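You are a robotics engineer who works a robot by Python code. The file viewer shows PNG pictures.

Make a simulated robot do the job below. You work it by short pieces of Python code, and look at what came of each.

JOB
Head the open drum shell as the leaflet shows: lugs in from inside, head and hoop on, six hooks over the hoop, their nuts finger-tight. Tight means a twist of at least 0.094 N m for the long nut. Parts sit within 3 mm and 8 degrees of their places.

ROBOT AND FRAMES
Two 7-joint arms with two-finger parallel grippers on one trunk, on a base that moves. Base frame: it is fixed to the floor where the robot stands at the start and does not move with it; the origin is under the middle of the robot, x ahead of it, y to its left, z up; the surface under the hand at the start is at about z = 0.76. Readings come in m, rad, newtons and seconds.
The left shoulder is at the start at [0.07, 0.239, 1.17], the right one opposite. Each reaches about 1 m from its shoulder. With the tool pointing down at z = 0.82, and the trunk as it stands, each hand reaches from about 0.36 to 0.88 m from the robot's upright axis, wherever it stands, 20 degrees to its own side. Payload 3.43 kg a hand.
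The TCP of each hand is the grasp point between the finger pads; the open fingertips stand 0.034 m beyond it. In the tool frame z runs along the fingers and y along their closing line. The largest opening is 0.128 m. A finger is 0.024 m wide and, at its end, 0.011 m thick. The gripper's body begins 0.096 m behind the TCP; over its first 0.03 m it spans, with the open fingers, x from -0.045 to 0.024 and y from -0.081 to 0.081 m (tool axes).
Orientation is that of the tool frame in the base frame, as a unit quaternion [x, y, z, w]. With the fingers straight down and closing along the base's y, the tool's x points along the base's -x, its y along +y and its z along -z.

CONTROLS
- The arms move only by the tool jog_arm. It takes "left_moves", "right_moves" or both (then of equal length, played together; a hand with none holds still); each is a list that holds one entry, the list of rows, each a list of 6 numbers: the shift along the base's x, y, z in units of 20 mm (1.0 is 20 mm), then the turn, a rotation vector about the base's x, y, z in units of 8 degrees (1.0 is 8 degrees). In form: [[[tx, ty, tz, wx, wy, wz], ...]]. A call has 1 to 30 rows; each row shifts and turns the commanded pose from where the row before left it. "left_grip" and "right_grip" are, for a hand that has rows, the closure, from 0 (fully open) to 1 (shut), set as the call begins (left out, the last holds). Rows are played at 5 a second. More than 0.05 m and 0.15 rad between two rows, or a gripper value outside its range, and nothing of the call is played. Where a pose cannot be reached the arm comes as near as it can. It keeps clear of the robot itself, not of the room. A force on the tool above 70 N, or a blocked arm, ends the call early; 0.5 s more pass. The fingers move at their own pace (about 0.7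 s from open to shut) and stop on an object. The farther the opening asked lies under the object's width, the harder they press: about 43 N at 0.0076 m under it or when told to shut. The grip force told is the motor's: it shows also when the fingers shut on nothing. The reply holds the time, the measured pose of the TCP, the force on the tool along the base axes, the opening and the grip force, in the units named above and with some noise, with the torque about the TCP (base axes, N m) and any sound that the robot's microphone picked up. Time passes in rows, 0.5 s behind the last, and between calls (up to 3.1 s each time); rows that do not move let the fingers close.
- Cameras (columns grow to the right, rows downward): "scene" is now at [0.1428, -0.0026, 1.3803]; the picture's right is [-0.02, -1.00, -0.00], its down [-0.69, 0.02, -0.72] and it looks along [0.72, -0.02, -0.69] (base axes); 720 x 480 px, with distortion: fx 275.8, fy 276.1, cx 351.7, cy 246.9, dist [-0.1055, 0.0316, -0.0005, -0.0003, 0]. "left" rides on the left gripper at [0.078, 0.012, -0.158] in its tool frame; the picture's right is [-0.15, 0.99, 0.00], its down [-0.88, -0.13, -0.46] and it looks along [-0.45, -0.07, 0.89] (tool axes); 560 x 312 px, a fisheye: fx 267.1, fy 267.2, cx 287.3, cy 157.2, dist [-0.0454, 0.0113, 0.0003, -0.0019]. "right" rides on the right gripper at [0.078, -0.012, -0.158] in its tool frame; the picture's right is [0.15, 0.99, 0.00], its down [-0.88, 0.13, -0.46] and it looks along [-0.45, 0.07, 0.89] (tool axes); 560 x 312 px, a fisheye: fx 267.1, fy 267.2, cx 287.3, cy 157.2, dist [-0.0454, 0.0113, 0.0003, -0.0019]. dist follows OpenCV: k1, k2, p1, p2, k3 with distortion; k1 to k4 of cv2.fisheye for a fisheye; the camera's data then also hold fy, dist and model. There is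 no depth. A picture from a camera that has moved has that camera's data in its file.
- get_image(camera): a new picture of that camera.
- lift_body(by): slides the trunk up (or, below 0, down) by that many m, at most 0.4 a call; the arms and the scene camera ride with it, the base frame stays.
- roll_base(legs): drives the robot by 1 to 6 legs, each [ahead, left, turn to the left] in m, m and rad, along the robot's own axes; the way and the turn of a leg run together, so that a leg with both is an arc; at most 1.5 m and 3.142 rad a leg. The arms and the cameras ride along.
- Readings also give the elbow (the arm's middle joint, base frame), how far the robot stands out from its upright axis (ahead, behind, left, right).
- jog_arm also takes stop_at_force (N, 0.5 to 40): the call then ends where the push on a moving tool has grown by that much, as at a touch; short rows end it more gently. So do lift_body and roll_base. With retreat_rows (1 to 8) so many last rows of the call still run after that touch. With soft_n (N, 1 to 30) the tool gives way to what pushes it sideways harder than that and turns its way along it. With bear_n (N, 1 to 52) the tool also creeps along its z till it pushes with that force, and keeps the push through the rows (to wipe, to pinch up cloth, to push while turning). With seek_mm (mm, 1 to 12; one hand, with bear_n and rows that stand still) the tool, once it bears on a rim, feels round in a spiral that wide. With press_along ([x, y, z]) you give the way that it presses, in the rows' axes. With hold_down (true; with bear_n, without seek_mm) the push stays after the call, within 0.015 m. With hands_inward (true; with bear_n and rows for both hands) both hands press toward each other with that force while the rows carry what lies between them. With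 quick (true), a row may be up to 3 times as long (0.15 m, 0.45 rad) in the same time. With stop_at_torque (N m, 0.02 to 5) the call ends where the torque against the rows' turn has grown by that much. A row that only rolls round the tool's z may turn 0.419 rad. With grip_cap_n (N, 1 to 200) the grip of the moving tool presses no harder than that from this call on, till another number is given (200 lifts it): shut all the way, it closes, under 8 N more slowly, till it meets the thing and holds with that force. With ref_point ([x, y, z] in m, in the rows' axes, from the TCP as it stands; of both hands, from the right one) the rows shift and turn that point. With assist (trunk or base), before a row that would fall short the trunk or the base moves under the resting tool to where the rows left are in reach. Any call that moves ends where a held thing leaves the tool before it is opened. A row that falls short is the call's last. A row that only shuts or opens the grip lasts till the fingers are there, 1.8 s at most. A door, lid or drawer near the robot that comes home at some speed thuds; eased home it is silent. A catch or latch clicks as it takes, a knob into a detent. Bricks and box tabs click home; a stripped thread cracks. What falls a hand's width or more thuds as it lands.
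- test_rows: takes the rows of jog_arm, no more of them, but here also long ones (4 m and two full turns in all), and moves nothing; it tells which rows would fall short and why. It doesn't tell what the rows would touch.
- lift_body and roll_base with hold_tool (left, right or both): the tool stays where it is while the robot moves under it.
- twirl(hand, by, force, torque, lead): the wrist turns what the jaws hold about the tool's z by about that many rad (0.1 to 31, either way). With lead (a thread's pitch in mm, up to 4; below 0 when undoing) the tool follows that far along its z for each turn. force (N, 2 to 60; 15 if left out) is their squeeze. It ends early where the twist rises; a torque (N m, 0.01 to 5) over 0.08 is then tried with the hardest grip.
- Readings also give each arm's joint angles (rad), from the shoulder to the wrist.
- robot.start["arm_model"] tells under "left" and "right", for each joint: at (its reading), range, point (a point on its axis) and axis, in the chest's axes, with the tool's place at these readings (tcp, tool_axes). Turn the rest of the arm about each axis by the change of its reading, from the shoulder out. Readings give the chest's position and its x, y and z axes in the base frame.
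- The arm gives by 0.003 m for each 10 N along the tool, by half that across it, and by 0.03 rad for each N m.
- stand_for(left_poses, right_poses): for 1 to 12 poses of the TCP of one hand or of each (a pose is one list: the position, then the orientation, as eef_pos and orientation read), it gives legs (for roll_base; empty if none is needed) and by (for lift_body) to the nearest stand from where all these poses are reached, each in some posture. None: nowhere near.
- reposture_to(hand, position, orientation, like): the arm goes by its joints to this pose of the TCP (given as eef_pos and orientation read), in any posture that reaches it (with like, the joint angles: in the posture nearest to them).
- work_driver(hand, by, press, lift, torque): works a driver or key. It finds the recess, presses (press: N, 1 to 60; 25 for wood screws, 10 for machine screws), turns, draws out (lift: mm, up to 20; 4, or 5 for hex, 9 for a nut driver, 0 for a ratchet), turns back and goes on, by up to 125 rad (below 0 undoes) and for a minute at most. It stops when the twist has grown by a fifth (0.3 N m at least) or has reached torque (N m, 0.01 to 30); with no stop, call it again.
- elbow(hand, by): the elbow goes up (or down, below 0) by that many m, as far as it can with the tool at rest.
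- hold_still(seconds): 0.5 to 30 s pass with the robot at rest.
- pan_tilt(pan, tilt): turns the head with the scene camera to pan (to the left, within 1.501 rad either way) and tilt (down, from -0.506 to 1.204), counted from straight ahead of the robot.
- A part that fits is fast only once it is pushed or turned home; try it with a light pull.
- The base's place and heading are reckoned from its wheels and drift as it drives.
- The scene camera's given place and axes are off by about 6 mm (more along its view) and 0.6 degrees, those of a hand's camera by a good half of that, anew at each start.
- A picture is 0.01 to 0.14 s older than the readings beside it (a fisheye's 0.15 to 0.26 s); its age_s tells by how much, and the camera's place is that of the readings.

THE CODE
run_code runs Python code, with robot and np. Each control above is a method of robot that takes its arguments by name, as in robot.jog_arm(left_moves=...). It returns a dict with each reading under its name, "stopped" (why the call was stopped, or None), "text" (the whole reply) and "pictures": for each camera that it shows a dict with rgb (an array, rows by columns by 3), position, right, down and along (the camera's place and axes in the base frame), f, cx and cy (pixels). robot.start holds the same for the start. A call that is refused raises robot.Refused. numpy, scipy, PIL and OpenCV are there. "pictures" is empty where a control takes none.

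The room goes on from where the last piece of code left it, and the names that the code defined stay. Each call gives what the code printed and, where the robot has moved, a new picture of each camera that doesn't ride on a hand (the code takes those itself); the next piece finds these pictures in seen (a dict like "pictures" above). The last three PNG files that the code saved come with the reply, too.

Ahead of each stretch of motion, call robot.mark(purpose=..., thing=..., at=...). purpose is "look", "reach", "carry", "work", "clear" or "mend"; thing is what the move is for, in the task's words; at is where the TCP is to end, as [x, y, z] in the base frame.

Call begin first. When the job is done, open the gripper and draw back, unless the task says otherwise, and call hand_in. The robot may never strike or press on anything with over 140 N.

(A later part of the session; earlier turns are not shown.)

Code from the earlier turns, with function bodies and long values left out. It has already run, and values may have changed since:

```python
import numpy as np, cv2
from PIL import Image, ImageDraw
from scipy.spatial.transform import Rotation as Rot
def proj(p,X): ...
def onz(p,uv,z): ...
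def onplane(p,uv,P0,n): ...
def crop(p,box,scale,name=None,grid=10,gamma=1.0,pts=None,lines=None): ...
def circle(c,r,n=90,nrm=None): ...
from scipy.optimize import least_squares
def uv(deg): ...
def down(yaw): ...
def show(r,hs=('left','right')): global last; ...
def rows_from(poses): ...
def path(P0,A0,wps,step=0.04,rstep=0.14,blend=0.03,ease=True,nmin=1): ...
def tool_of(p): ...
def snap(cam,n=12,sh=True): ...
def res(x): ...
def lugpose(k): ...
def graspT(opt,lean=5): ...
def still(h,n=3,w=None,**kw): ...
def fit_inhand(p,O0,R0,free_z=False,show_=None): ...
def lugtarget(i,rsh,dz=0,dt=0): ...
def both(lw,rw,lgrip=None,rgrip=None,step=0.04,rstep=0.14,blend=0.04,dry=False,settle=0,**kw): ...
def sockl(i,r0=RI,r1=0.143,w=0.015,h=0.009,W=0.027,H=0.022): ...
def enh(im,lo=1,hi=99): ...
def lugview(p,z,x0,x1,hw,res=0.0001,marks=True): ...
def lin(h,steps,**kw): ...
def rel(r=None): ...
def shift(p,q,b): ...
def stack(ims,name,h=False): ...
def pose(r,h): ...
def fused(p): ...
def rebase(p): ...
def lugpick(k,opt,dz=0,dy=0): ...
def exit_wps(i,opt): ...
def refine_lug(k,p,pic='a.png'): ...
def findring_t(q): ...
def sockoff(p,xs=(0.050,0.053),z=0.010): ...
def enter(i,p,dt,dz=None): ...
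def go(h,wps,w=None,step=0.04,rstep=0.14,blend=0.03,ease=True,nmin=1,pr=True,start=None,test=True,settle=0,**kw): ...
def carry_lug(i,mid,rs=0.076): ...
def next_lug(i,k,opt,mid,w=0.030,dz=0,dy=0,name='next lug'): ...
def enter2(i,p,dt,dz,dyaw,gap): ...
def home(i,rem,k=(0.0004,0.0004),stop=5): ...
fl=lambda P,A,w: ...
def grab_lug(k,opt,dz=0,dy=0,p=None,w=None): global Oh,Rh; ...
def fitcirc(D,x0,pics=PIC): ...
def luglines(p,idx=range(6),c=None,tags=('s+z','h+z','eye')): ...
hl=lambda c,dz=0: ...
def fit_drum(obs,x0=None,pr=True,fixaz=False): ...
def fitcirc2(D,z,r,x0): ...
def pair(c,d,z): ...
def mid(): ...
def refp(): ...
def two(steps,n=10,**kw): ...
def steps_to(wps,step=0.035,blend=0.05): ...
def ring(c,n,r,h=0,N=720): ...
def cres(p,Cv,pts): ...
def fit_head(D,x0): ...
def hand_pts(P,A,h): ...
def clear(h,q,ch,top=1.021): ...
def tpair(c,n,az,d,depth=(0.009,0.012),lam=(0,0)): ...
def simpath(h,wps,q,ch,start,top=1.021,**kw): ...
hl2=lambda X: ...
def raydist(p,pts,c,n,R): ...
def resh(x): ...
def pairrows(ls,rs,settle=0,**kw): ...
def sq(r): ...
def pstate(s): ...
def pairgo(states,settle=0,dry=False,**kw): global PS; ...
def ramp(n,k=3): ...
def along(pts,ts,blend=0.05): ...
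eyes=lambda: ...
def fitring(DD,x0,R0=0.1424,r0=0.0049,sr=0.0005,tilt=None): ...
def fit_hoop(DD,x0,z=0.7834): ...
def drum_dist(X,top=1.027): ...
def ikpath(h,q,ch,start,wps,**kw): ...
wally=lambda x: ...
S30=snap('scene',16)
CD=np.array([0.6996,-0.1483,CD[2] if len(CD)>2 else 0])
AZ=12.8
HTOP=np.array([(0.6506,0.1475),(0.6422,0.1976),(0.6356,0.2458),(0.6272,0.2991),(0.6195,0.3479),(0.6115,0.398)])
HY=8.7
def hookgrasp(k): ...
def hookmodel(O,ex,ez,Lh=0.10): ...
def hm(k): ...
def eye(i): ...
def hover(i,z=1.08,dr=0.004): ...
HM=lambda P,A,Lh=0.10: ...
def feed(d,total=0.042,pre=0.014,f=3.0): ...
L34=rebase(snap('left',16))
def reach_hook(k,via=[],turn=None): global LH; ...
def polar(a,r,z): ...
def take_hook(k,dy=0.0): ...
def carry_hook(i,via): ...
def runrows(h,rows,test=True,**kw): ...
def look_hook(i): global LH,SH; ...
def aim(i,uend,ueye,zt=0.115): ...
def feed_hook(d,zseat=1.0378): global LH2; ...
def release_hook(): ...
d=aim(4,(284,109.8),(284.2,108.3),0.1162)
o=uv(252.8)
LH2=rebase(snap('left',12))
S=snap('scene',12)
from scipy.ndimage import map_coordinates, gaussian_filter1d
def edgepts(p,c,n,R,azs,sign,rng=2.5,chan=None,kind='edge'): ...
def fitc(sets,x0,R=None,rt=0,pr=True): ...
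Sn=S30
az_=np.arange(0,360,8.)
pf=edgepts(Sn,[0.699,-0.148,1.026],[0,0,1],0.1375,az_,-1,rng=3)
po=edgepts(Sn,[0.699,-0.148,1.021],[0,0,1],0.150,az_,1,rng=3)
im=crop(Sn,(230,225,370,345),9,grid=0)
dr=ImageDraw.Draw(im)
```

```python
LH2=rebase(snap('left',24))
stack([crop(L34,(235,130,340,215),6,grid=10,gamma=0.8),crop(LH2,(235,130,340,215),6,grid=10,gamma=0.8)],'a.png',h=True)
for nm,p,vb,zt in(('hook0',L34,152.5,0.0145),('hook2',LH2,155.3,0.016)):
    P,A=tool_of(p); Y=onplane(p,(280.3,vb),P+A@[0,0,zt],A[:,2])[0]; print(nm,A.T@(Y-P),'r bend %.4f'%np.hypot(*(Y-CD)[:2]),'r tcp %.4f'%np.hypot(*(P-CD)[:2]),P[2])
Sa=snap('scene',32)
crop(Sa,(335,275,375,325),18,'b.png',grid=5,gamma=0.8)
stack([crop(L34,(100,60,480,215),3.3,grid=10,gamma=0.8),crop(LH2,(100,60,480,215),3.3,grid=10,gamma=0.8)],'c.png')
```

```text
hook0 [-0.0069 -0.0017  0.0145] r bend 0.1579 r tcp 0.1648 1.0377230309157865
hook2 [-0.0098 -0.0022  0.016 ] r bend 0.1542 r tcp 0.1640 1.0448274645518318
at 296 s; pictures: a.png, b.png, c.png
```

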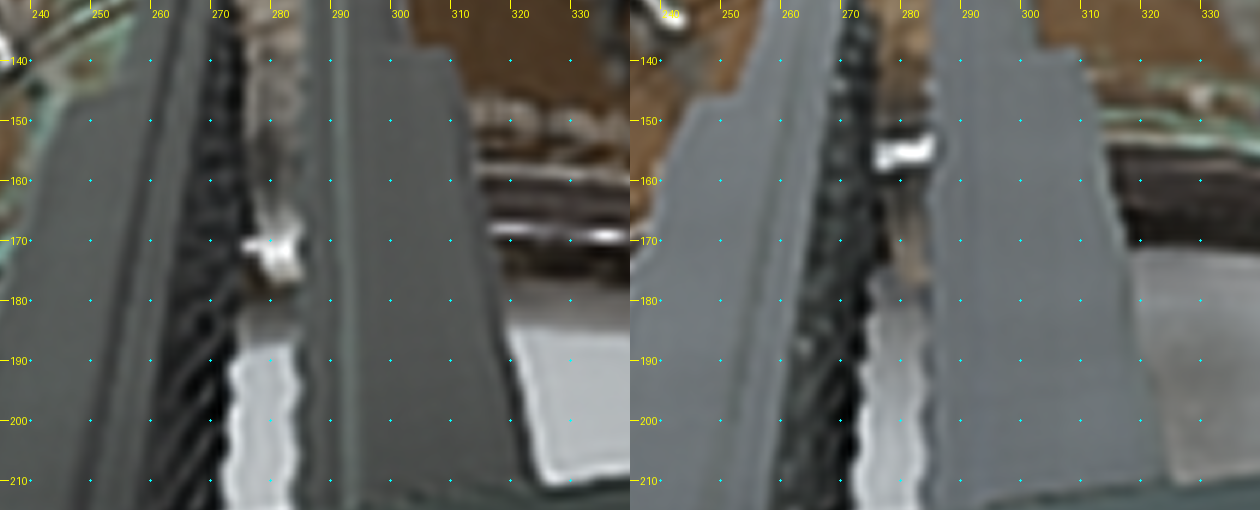

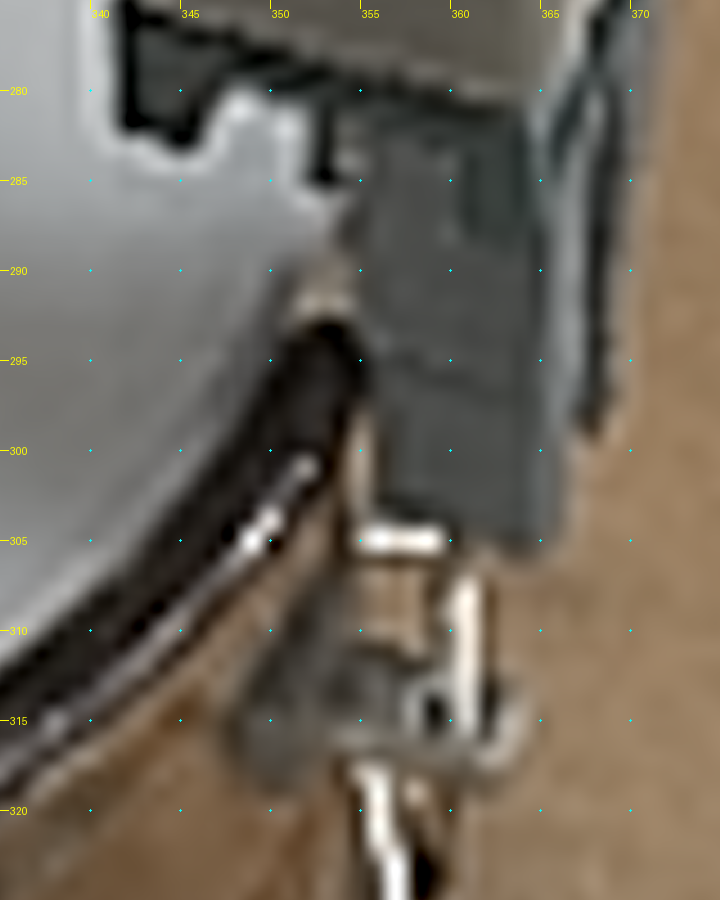

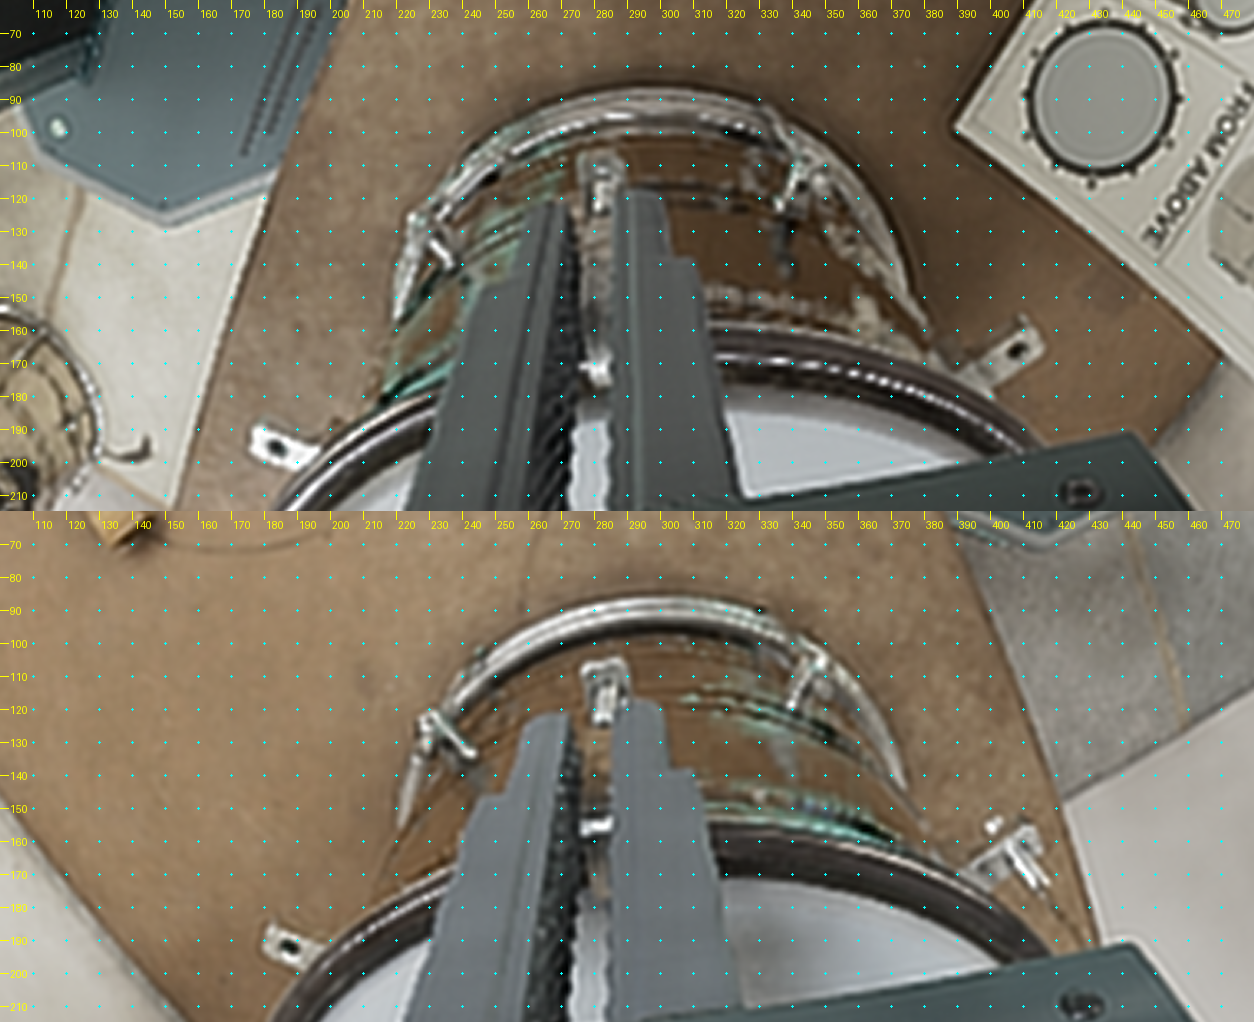

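```python
def rowsw(S): return [[float(v) for v in np.r_[np.array(s[:3])/0.02,(np.array(s[3:])/np.radians(8) if len(s)>3 else np.zeros(3))]] for s in S]
o=uv(252.8); w_=np.cross([0,0,1.],o); th=0.045
st=[np.r_[0.102*th/3*o+[0,0,-0.0003],w_*th/3]]*3+[[0,0,-0.0012]]*6+[[0,0,0]]*2
r=robot.jog_arm(left_moves=[rowsw(st)],stop_at_force=4.5); show(r,['left'])
LH2=rebase(snap('left',16)); Sa=snap('scene',16)
stack([crop(LH2,(245,95,340,215),6,grid=10,gamma=0.8),crop(Sa,(335,275,375,325),14.4,grid=5,gamma=0.8)],'b.png',h=True)
```

```text
t=298.3 stop=None
 left P=[ 0.6494 -0.3097  1.0379] z=[ 0.011  0.046 -0.999] x=[-0.291 -0.956 -0.047] F=[-0.7, 4.0, 3.3] T=[0.1, -0.01, 0.06] w=0.0090 gf=26.2 q=[1.429, 0.194, -1.571, 1.813, 1.41, -1.623, 2.791] elb=[0.59, 0.0113, 1.2778]
at 298 s; pictures: scene, b.png
```

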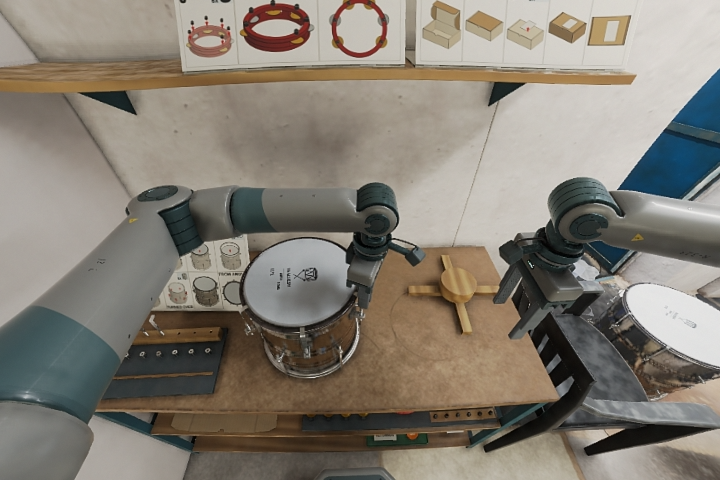

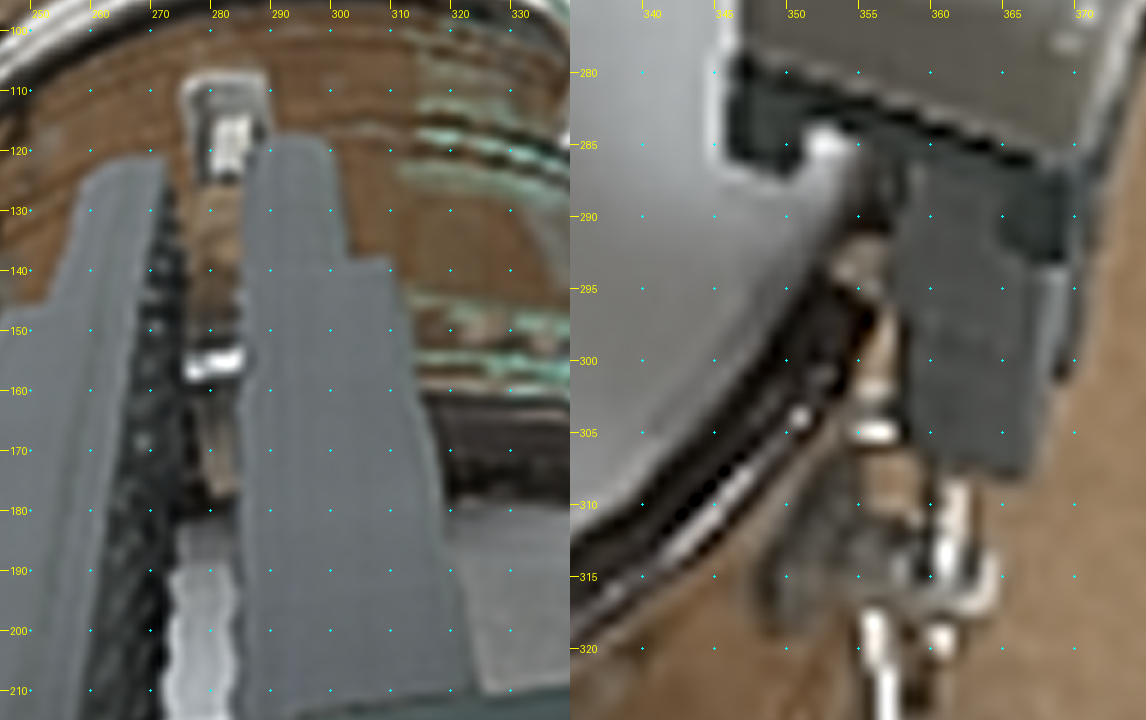

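```python
P0=release_hook()
reach_hook(3,[(P0+[0,-0.004,0.055],down(72.8)),([0.63,0.10,1.09],down(25))])
S=snap('scene',12); crop(S,(220,220,380,380),6,'a.png',grid=0)
```

```text
t=305.3 stop=None
 left P=[0.621  0.2962 0.8841] z=[ 0.    -0.004 -1.   ] x=[-0.988 -0.152  0.   ] F=[-0.4, -0.1, 0.1] T=[0.01, -0.02, 0.0] w=0.0320 gf=0.0 q=[1.155, 1.187, -1.587, 1.454, 1.459, -1.152, 0.344] elb=[0.3114, 0.3214, 1.263]
off [ 0.      0.0007 -0.0016]
at 305 s; pictures: scene, b.png, a.png
```

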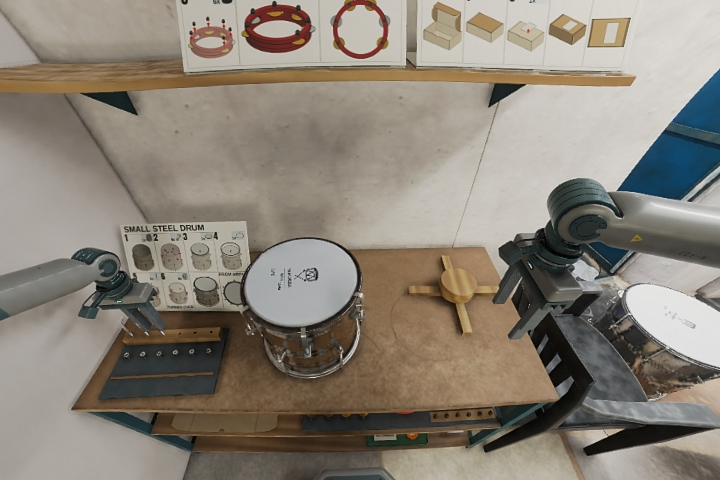

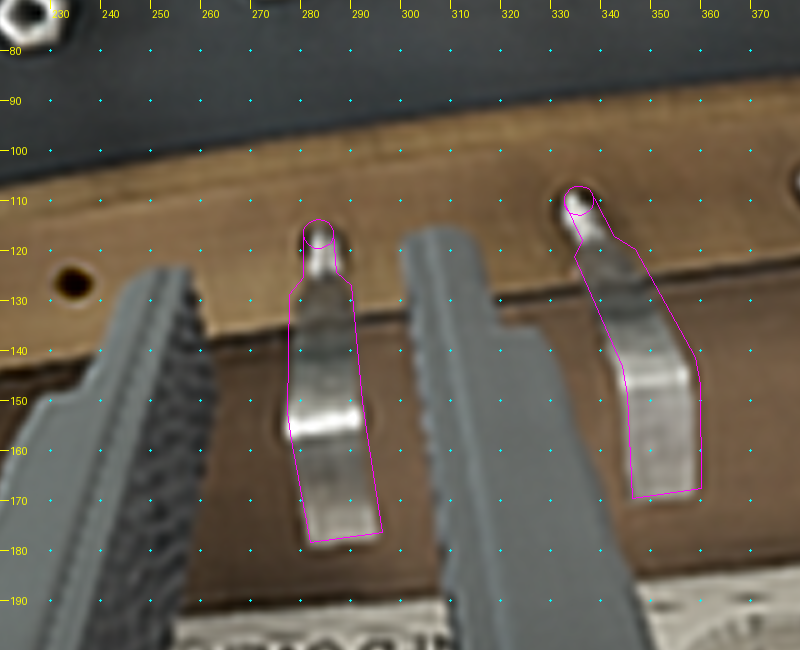

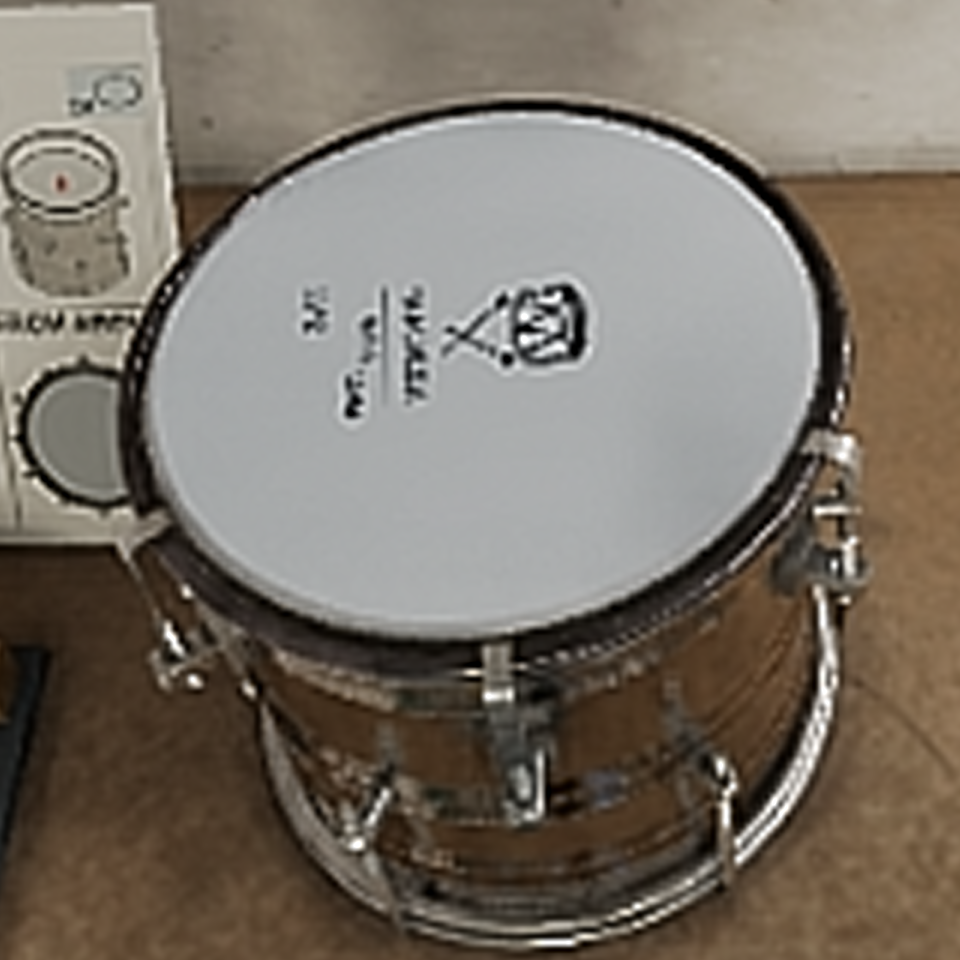

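```python
def take_hook(k,dy=0.0):
    P,A=fused(LH); d=0.5*(hookgrasp(k)-P)+dy*uv(HY+90)
    r=robot.jog_arm(left_moves=[[[float(v) for v in np.r_[d/0.02,0,0,0]],[0.]*6,[0.]*6,[0.]*6,[0.]*6]],left_grip=1.0,grip_cap_n=20); show(r,['left'])
    assert 0.007<r['left_gripper_width']<0.012
ENDT=np.array([-0.0052,0,0.115])
def hoverpose(i,th=0.03,h=0.016):
    a=AZ+60*i; A=Rot.from_rotvec(np.cross([0,0,1.],uv(a))*th).as_matrix()@down(a+180); return eye(i)+[0,0,h]-A@ENDT,A
def carry_hook(i,via):
    Ph,Ah=hoverpose(i)
    robot.mark(purpose='carry',thing='hook',at=[float(v) for v in Ph-[0,0,0.035]])
    P0,A0=pose(last,'left')
    pp=path(P0,A0,[(P0+[0,0,0.036],None)],step=0.012,ease=False)
    pp=pp+path(*pp[-1],[(P0+[0,0,0.075],None)]+via+[(Ph,Ah)],step=0.035,blend=0.025)[1:]
    rows=rows_from(pp)+[[0.]*6]*3; runrows('left',rows)
    look_hook(i)
def look_hook(i):
    global LH
    LH=rebase(snap('left',16)); P,A=fused(LH)
    stack([crop(LH,(263,88,305,135),16,grid=5,gamma=0.9,lines=eyes()+[circle(P+A@ENDT,0.003)]),crop(LH,(255,130,325,200),10.7,grid=5,gamma=0.8)],'b.png',h=True)
    print('pred eye',proj(LH,eye(i)),'pred end',proj(LH,P+A@ENDT))
def bendr(vb,d,zt=0.015):
    P,A=fused(LH); Y=onplane(LH,(281,vb),P+A@[0,0,zt],A[:,2])[0]; print('bend in tool',A.T@(Y-P),'r after shift %.4f'%np.hypot(*(Y+d-CD)[:2]))
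take_hook(3)
carry_hook(1,[([0.70,0.13,1.075],down(-70)),(polar(75,0.205,1.078),down(252.8))])
```

```text
t=307.9 stop=None
 left P=[0.6212 0.2977 0.8846] z=[-0.004 -0.002 -1.   ] x=[-0.988 -0.152  0.004] F=[-0.4, 1.6, 1.0] T=[0.15, 0.0, 0.0] w=0.0092 gf=24.8 q=[1.157, 1.185, -1.587, 1.45, 1.457, -1.159, 0.344] elb=[0.3106, 0.3199, 1.2606]
t=313.7 stop=None
 left P=[0.7481 0.0107 1.0731] z=[-0.009 -0.029 -1.   ] x=[ 0.294  0.955 -0.03 ] F=[-1.1, 0.7, 0.3] T=[0.0, -0.02, -0.03] w=0.0092 gf=24.4 q=[1.484, 0.761, -1.508, 1.628, 1.531, -1.56, -1.103] elb=[0.4781, 0.2253, 1.3121]
pred eye [[284.2817 104.0531]] pred end [[283.7578 109.4856]]
at 314 s; pictures: scene, b.png
```

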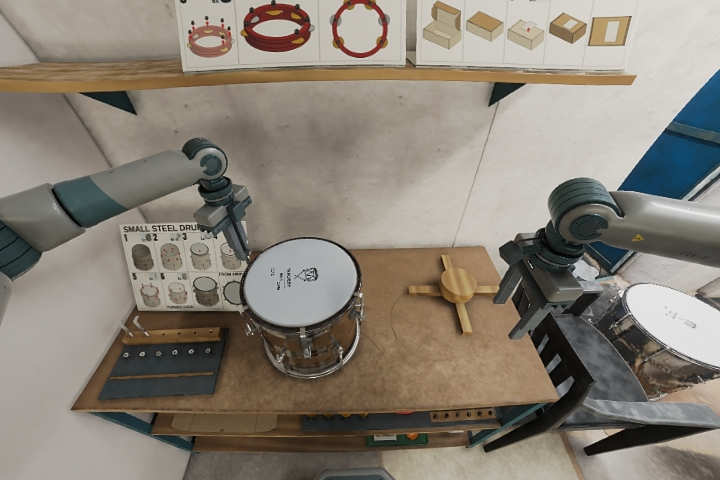

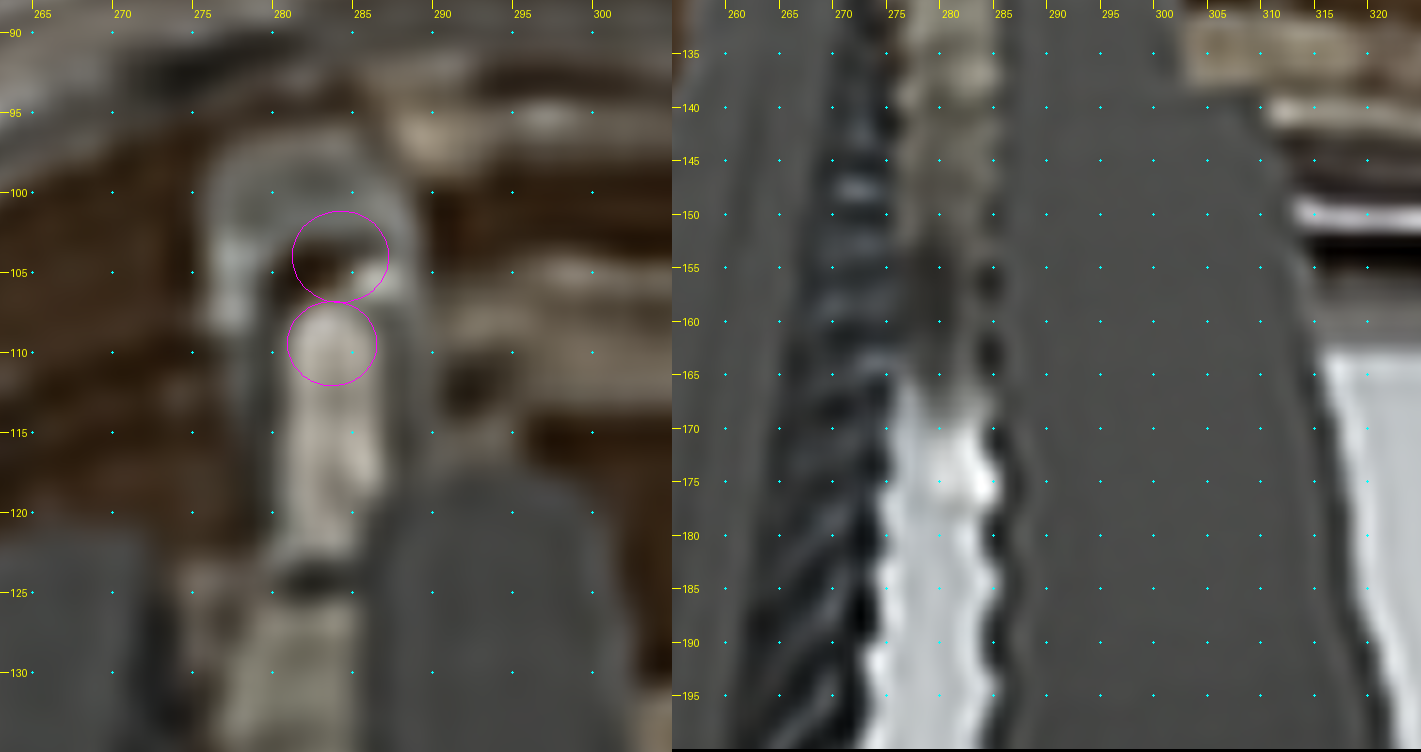

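```python
d=aim(1,(283.8,109.7),(282.9,105.8),0.1145); bendr(154,d)
r=feed_hook(0.7*d,1.0375)
```

```text
end in tool [-0.0053  0.      0.1145] eye err [-0.0023 -0.0012  0.    ] shift radial -0.0006 tang 0.0012
bend in tool [-0.009  -0.0015  0.015 ] r after shift 0.1557
t=317.1 stop=None
 left P=[0.7463 0.008  1.0374] z=[-0.009 -0.029 -1.   ] x=[ 0.294  0.955 -0.03 ] F=[0.4, -0.4, 0.4] T=[0.0, 0.03, -0.02] w=0.0092 gf=24.1 q=[1.428, 0.757, -1.518, 1.621, 1.489, -1.513, -1.107] elb=[0.4791, 0.2226, 1.2928]
at 317 s; pictures: scene, b.png
```

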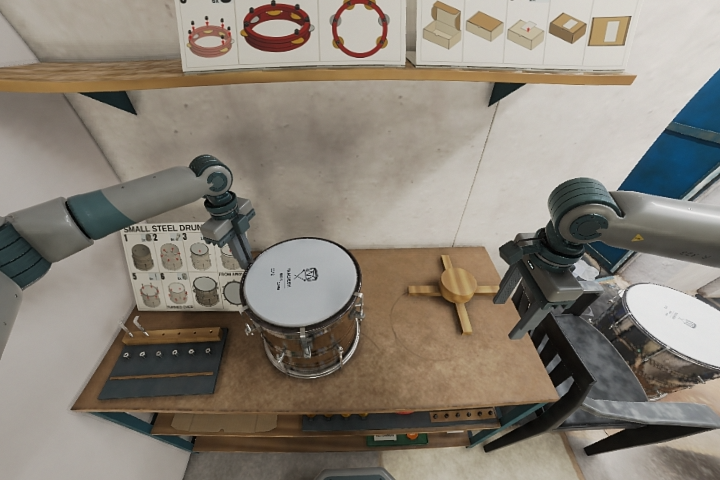

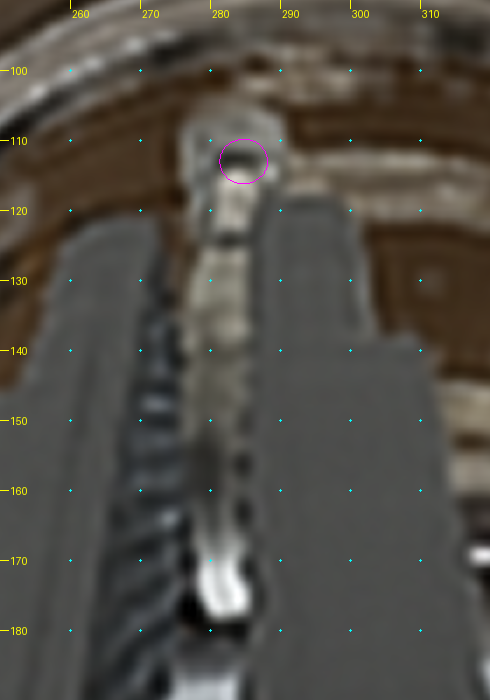

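```python
P0=release_hook()
reach_hook(4,[(P0+[0.002,0.008,0.05],None),([0.68,0.19,1.07],down(-50))])
```

```text
t=322.7 stop=None
 left P=[0.6127 0.3482 0.8858] z=[ 0.002 -0.002 -1.   ] x=[-0.989 -0.146 -0.002] F=[0.1, -0.3, -0.4] T=[-0.01, 0.0, 0.0] w=0.0326 gf=0.1 q=[1.175, 1.216, -1.604, 1.344, 1.525, -1.14, 0.187] elb=[0.3024, 0.3261, 1.2632]
off [-0.0007 -0.0011  0.0004]
at 323 s; pictures: scene, b.png
```

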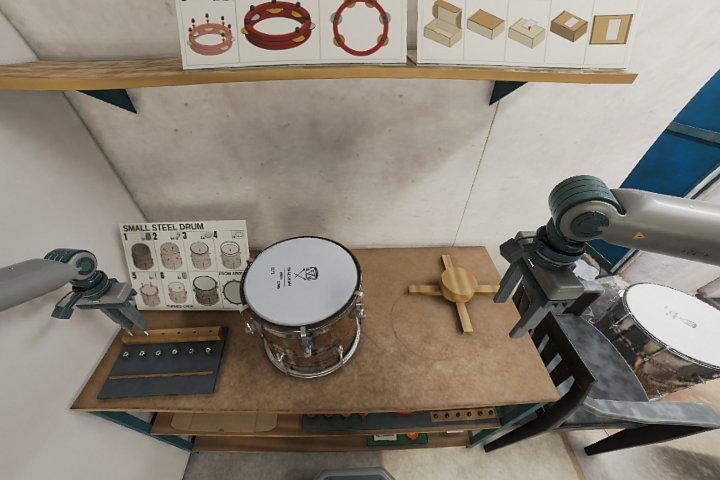

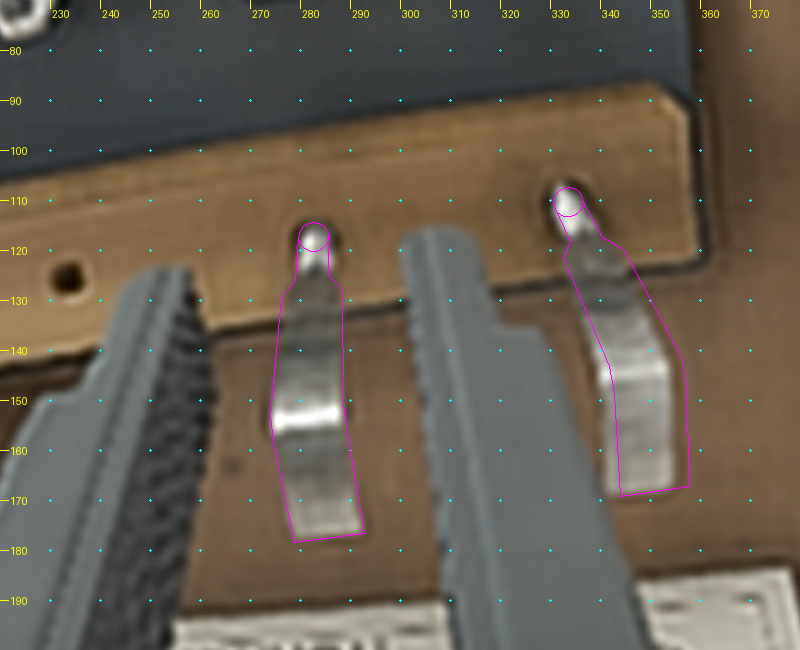

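```python
take_hook(4,0.0007)
carry_hook(0,[([0.70,0.14,1.075],down(-70)),(polar(62,0.205,1.08),down(-115)),(polar(40,0.205,1.08),down(-142)),(polar(20,0.195,1.078),down(192.8))])
```

```text
t=325.1 stop=None
 left P=[0.6134 0.3471 0.8853] z=[-0.002 -0.002 -1.   ] x=[-0.989 -0.148  0.002] F=[-0.4, 1.1, 1.0] T=[0.05, 0.02, -0.03] w=0.0091 gf=24.4 q=[1.173, 1.211, -1.602, 1.34, 1.525, -1.145, 0.187] elb=[0.304, 0.3251, 1.2631]
t=332.9 stop=None
 left P=[ 0.8609 -0.1116  1.074 ] z=[-0.032 -0.006 -0.999] x=[ 0.975  0.221 -0.032] F=[0.0, 0.3, -0.8] T=[0.03, -0.01, 0.06] w=0.0091 gf=24.8 q=[1.494, 0.333, -1.506, 1.101, 1.511, -1.588, -2.255] elb=[0.5788, 0.0735, 1.3107]
pred eye [[283.7473 103.8532]] pred end [[283.7248 109.951 ]]
at 333 s; pictures: scene, b.png
```

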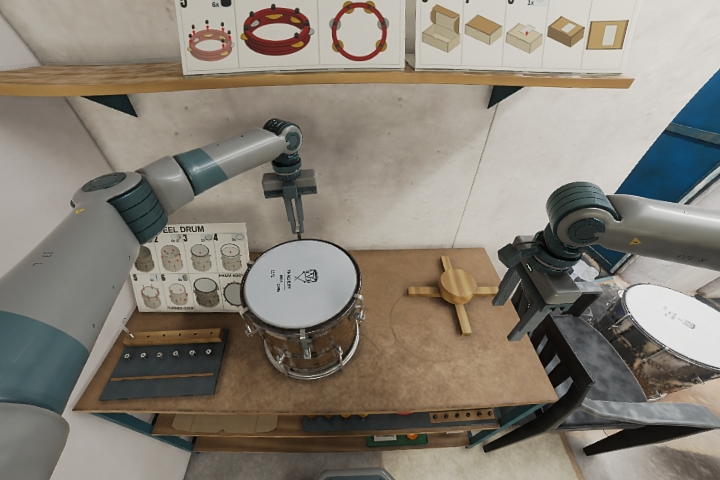

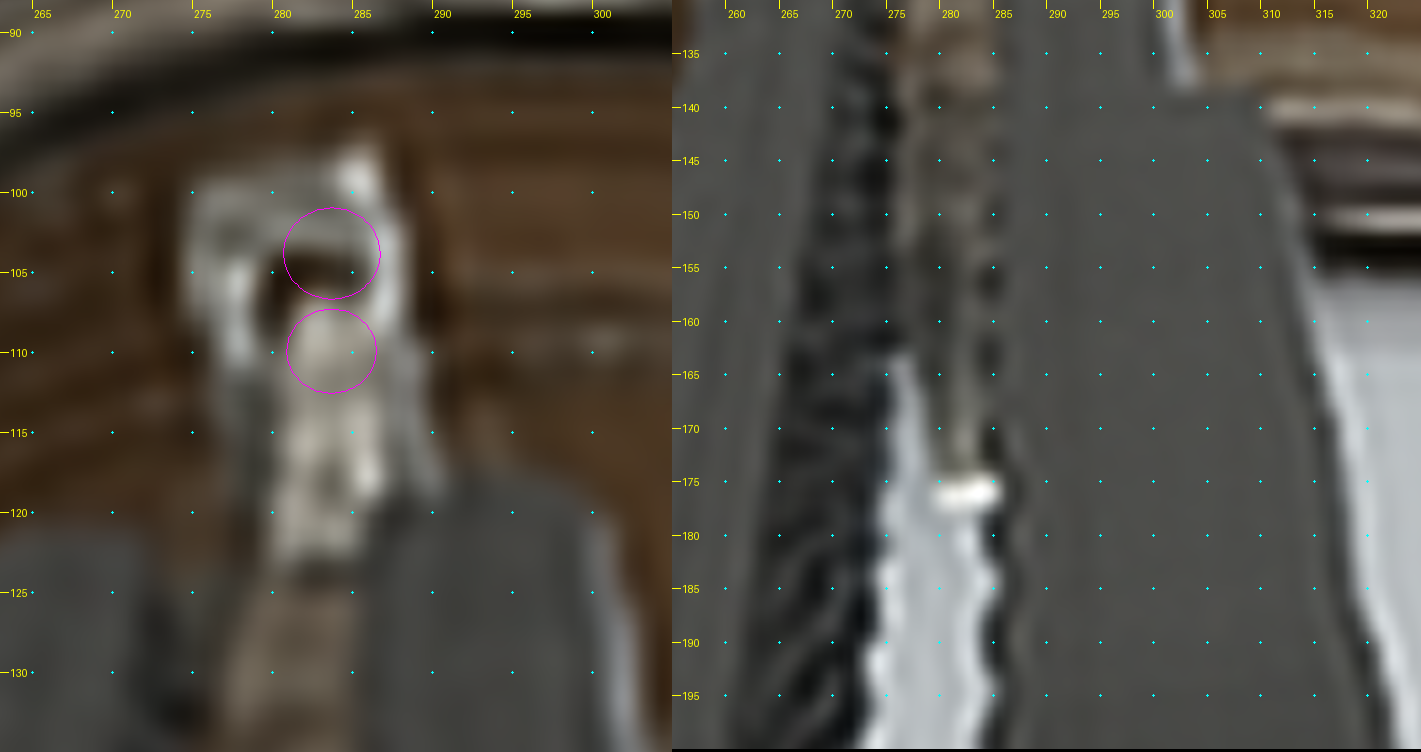

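```python
d=aim(0,(283.6,109.1),(282.3,106.6),0.115); bendr(153.5,d)
r=feed_hook(0.75*d,1.0375)
```

```text
end in tool [-0.0042  0.      0.115 ] eye err [-0.0034  0.0014  0.    ] shift radial -0.0022 tang 0.0020
bend in tool [-0.008  -0.0013  0.015 ] r after shift 0.1547
t=336.3 stop=None
 left P=[ 0.8588 -0.1105  1.038 ] z=[-0.032 -0.006 -0.999] x=[ 0.975  0.221 -0.032] F=[2.0, 0.5, 2.8] T=[-0.01, 0.05, 0.04] w=0.0091 gf=24.2 q=[1.445, 0.335, -1.511, 1.094, 1.48, -1.548, -2.262] elb=[0.5759, 0.07, 1.2933]
at 336 s; pictures: scene, b.png
```

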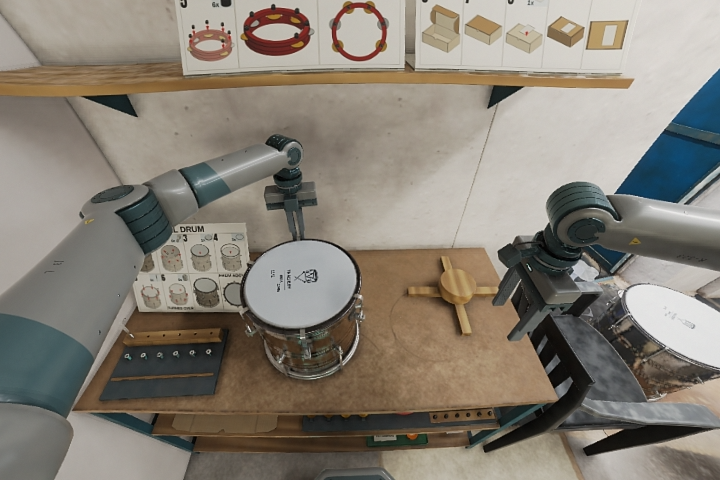

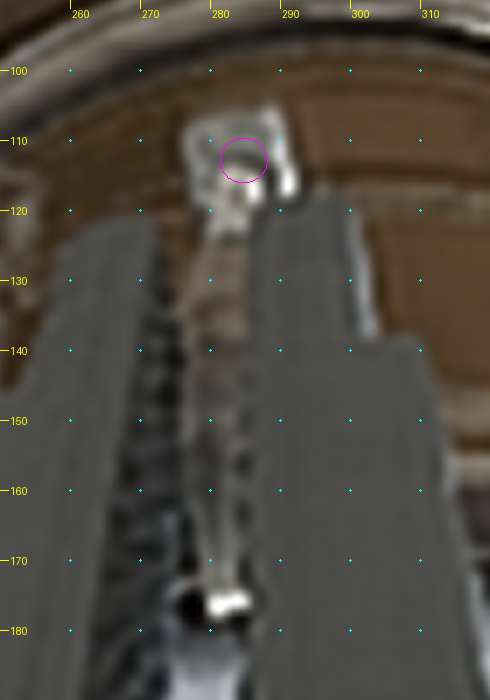

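```python
HTOP[5]=(0.6120,0.3965)
P0=release_hook()
reach_hook(5,[(P0+[0.008,0.002,0.048],None),([0.76,0.06,1.085],down(-110)),([0.66,0.24,1.06],down(-40))])
```

```text
t=343.6 stop=None
 left P=[0.6059 0.395  0.8855] z=[ 0.    -0.004 -1.   ] x=[-0.988 -0.152  0.   ] F=[0.4, 0.3, -0.1] T=[-0.03, 0.0, -0.02] w=0.0323 gf=0.1 q=[1.047, 1.206, -1.433, 1.192, 1.531, -1.173, 0.031] elb=[0.2988, 0.3243, 1.2521]
off [-0.      0.0017 -0.0002]
at 344 s; pictures: scene, b.png
```

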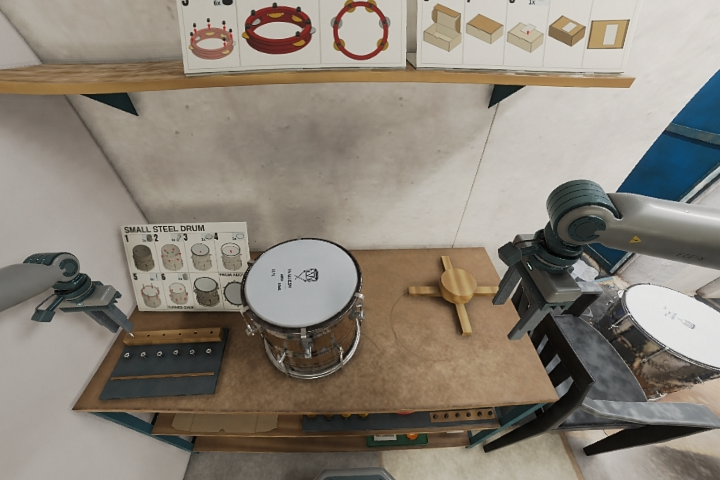

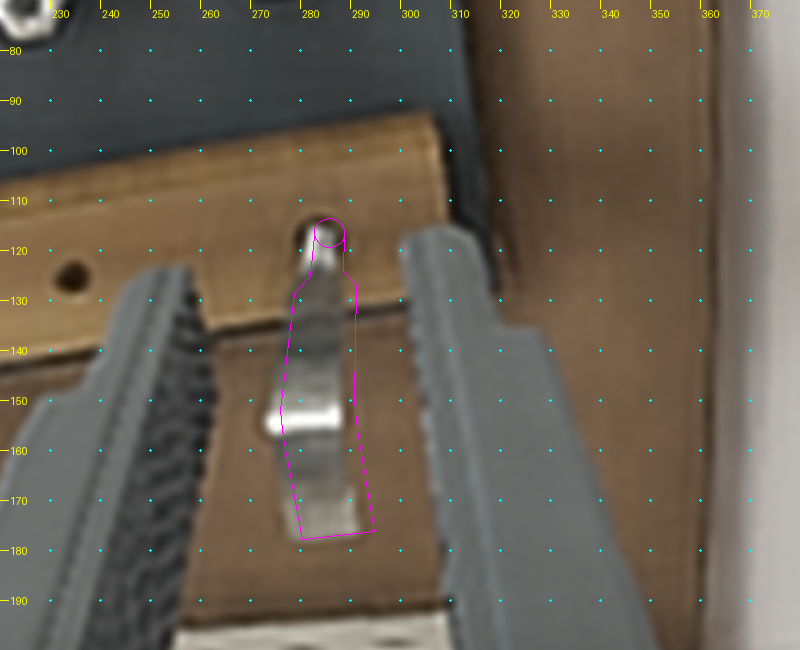

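```python
CD=np.array([0.6985,-0.1485,0])
P0,A0=pose(last,'left')
print(onz(LH,[(363,100),(361,180)],0.76),P0+A0@[0,0.081,0])
via5=[([0.635,0.31,1.0],down(HY)),([0.71,0.14,1.075],down(-70)),(polar(62,0.205,1.08),down(-115)),(polar(37,0.205,1.08),down(-142)),(polar(12,0.205,1.08),down(-167)),(polar(-15,0.205,1.08),down(-195)),(polar(-40,0.195,1.078),down(-222))]
Ph,Ah=hoverpose(5)
pp=path(P0,A0,[(P0+[0,0,0.075],None)]+via5+[(Ph,Ah),(Ph-[0,0,0.036],None)],step=0.07,rstep=0.28,blend=0.025); rows=rows_from(pp); print(len(rows))
print(robot.test_rows(left_moves=[rows])['text'])
```

```text
[[0.5998 0.4846 0.76  ]
 [0.7057 0.4949 0.76  ]] [0.5936 0.4751 0.8852]
19
every row is in reach
at 344 s; pictures: scene
```

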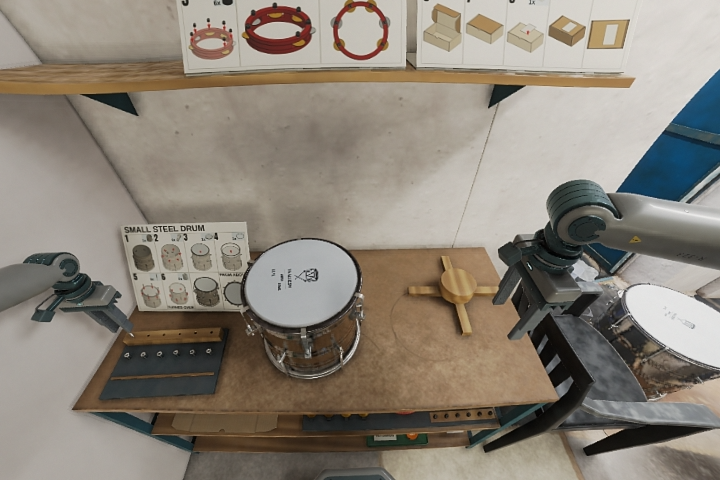

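```python
take_hook(5,-0.0008)
carry_hook(5,via5)
```

```text
t=345.9 stop=None
 left P=[0.6062 0.3955 0.8853] z=[ 0.004  0.002 -1.   ] x=[-0.988 -0.152 -0.004] F=[-0.1, 1.0, 1.0] T=[0.14, 0.01, 0.01] w=0.0097 gf=20.5 q=[1.047, 1.206, -1.431, 1.194, 1.522, -1.171, 0.037] elb=[0.2988, 0.3243, 1.2521]
t=355.6 stop=None
 left P=[ 0.8108 -0.2717  1.0729] z=[-0.022  0.02  -1.   ] x=[ 0.681 -0.731 -0.03 ] F=[0.1, 0.0, 0.0] T=[-0.03, 0.0, 0.0] w=0.0097 gf=20.4 q=[1.478, 0.133, -1.48, 1.23, 1.463, -1.641, -2.971] elb=[0.6007, -0.0079, 1.2997]
pred eye [[282.8339 105.3699]] pred end [[283.9905 109.7881]]
at 356 s; pictures: scene, b.png
```

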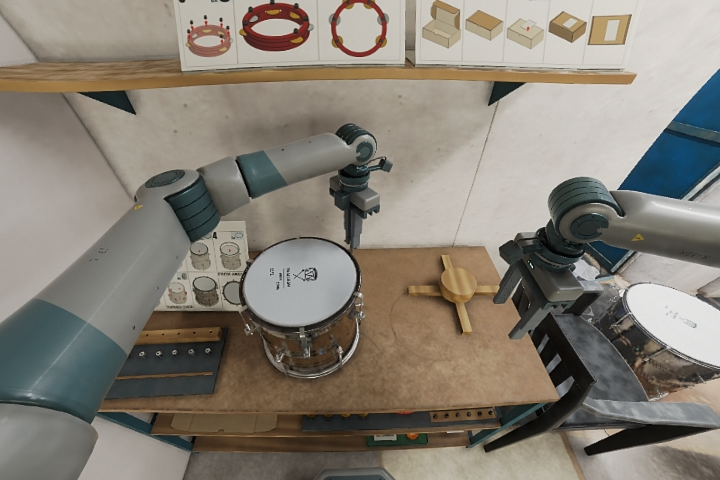

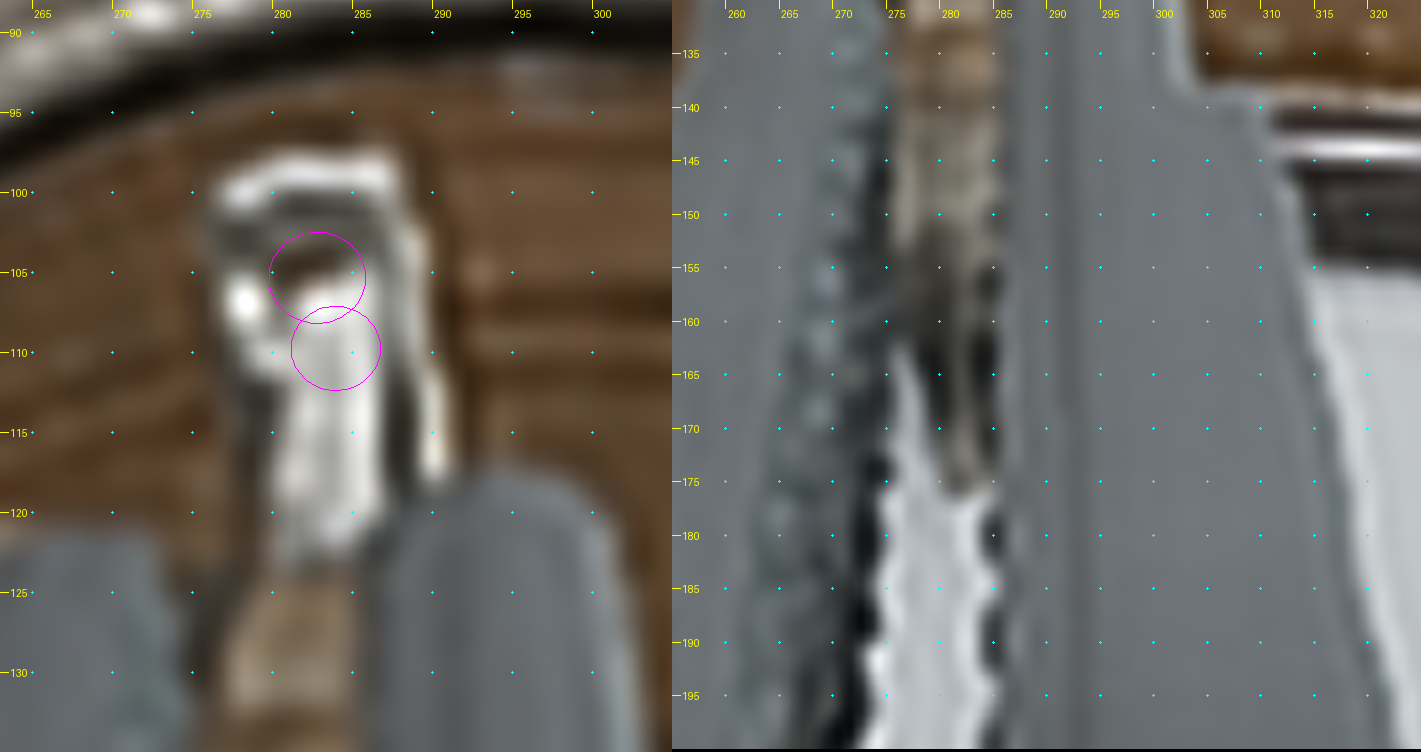

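```python
d=aim(5,(284,108.1),(283.1,106),0.115); bendr(152.5,d)
r=feed_hook(0.7*d,1.0375)
```

```text
end in tool [-0.0033  0.0003  0.115 ] eye err [-0.0007  0.0005  0.    ] shift radial -0.0023 tang 0.0014
bend in tool [-0.0073 -0.0015  0.015 ] r after shift 0.1564
t=358.8 stop=stopped in row 13 (left hand): the force on the tool changed by as much as was asked; the commanded pose now lies on the row's line, as far along as the tool got
 left P=[ 0.8112 -0.2686  1.0443] z=[-0.023  0.021 -1.   ] x=[ 0.68  -0.733 -0.031] F=[-0.7, -0.5, 0.1] T=[0.01, 0.03, 0.03] w=0.0097 gf=20.8 q=[1.438, 0.136, -1.492, 1.23, 1.431, -1.611, -2.976] elb=[0.6002, -0.0096, 1.2806]
{'stopped in row 13 (left hand)': "the force on the tool changed by as much as was asked; the commanded pose now lies on the row's line, as far along as the tool got"}
at 359 s; pictures: scene, b.png
```

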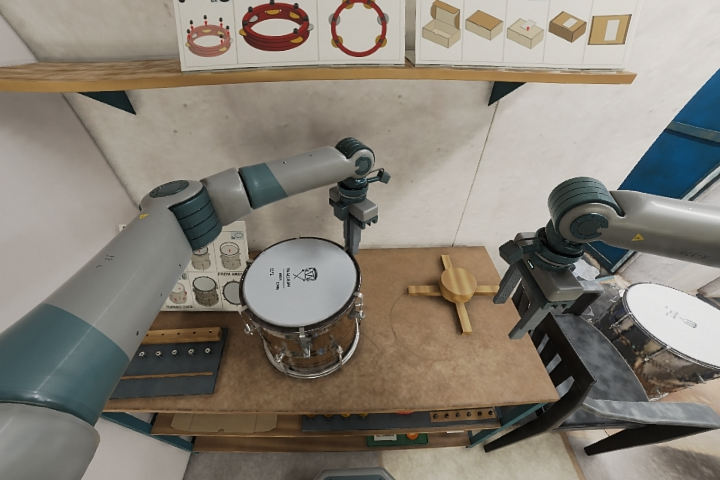

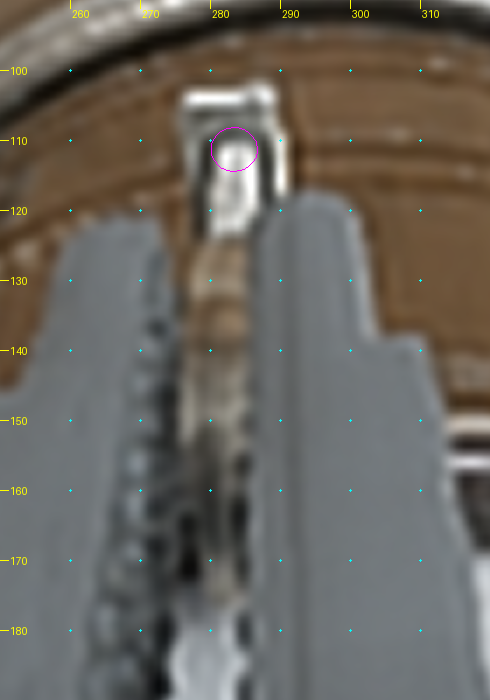

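```python
o=uv(312.8); w_=np.cross([0,0,1.],o); th=0.028
st=[np.r_[0.095*th/3*o+[0,0,-0.0003],w_*th/3]]*3+[[0,0,-0.0012]]*5+[[0,0,0]]*2
r=robot.jog_arm(left_moves=[rowsw(st)],stop_at_force=4.5); show(r,['left'])
LH2=rebase(snap('left',16))
crop(LH2,(245,95,340,215),6,'b.png',grid=10,gamma=0.8)
```

```text
t=361.0 stop=None
 left P=[ 0.8122 -0.2716  1.0383] z=[-0.037  0.04  -0.999] x=[ 0.681 -0.731 -0.055] F=[-0.5, -0.7, 0.2] T=[0.01, 0.0, -0.01] w=0.0097 gf=20.7 q=[1.435, 0.115, -1.501, 1.192, 1.429, -1.621, -2.99] elb=[0.6003, -0.0161, 1.2822]
at 361 s; pictures: scene, b.png
```

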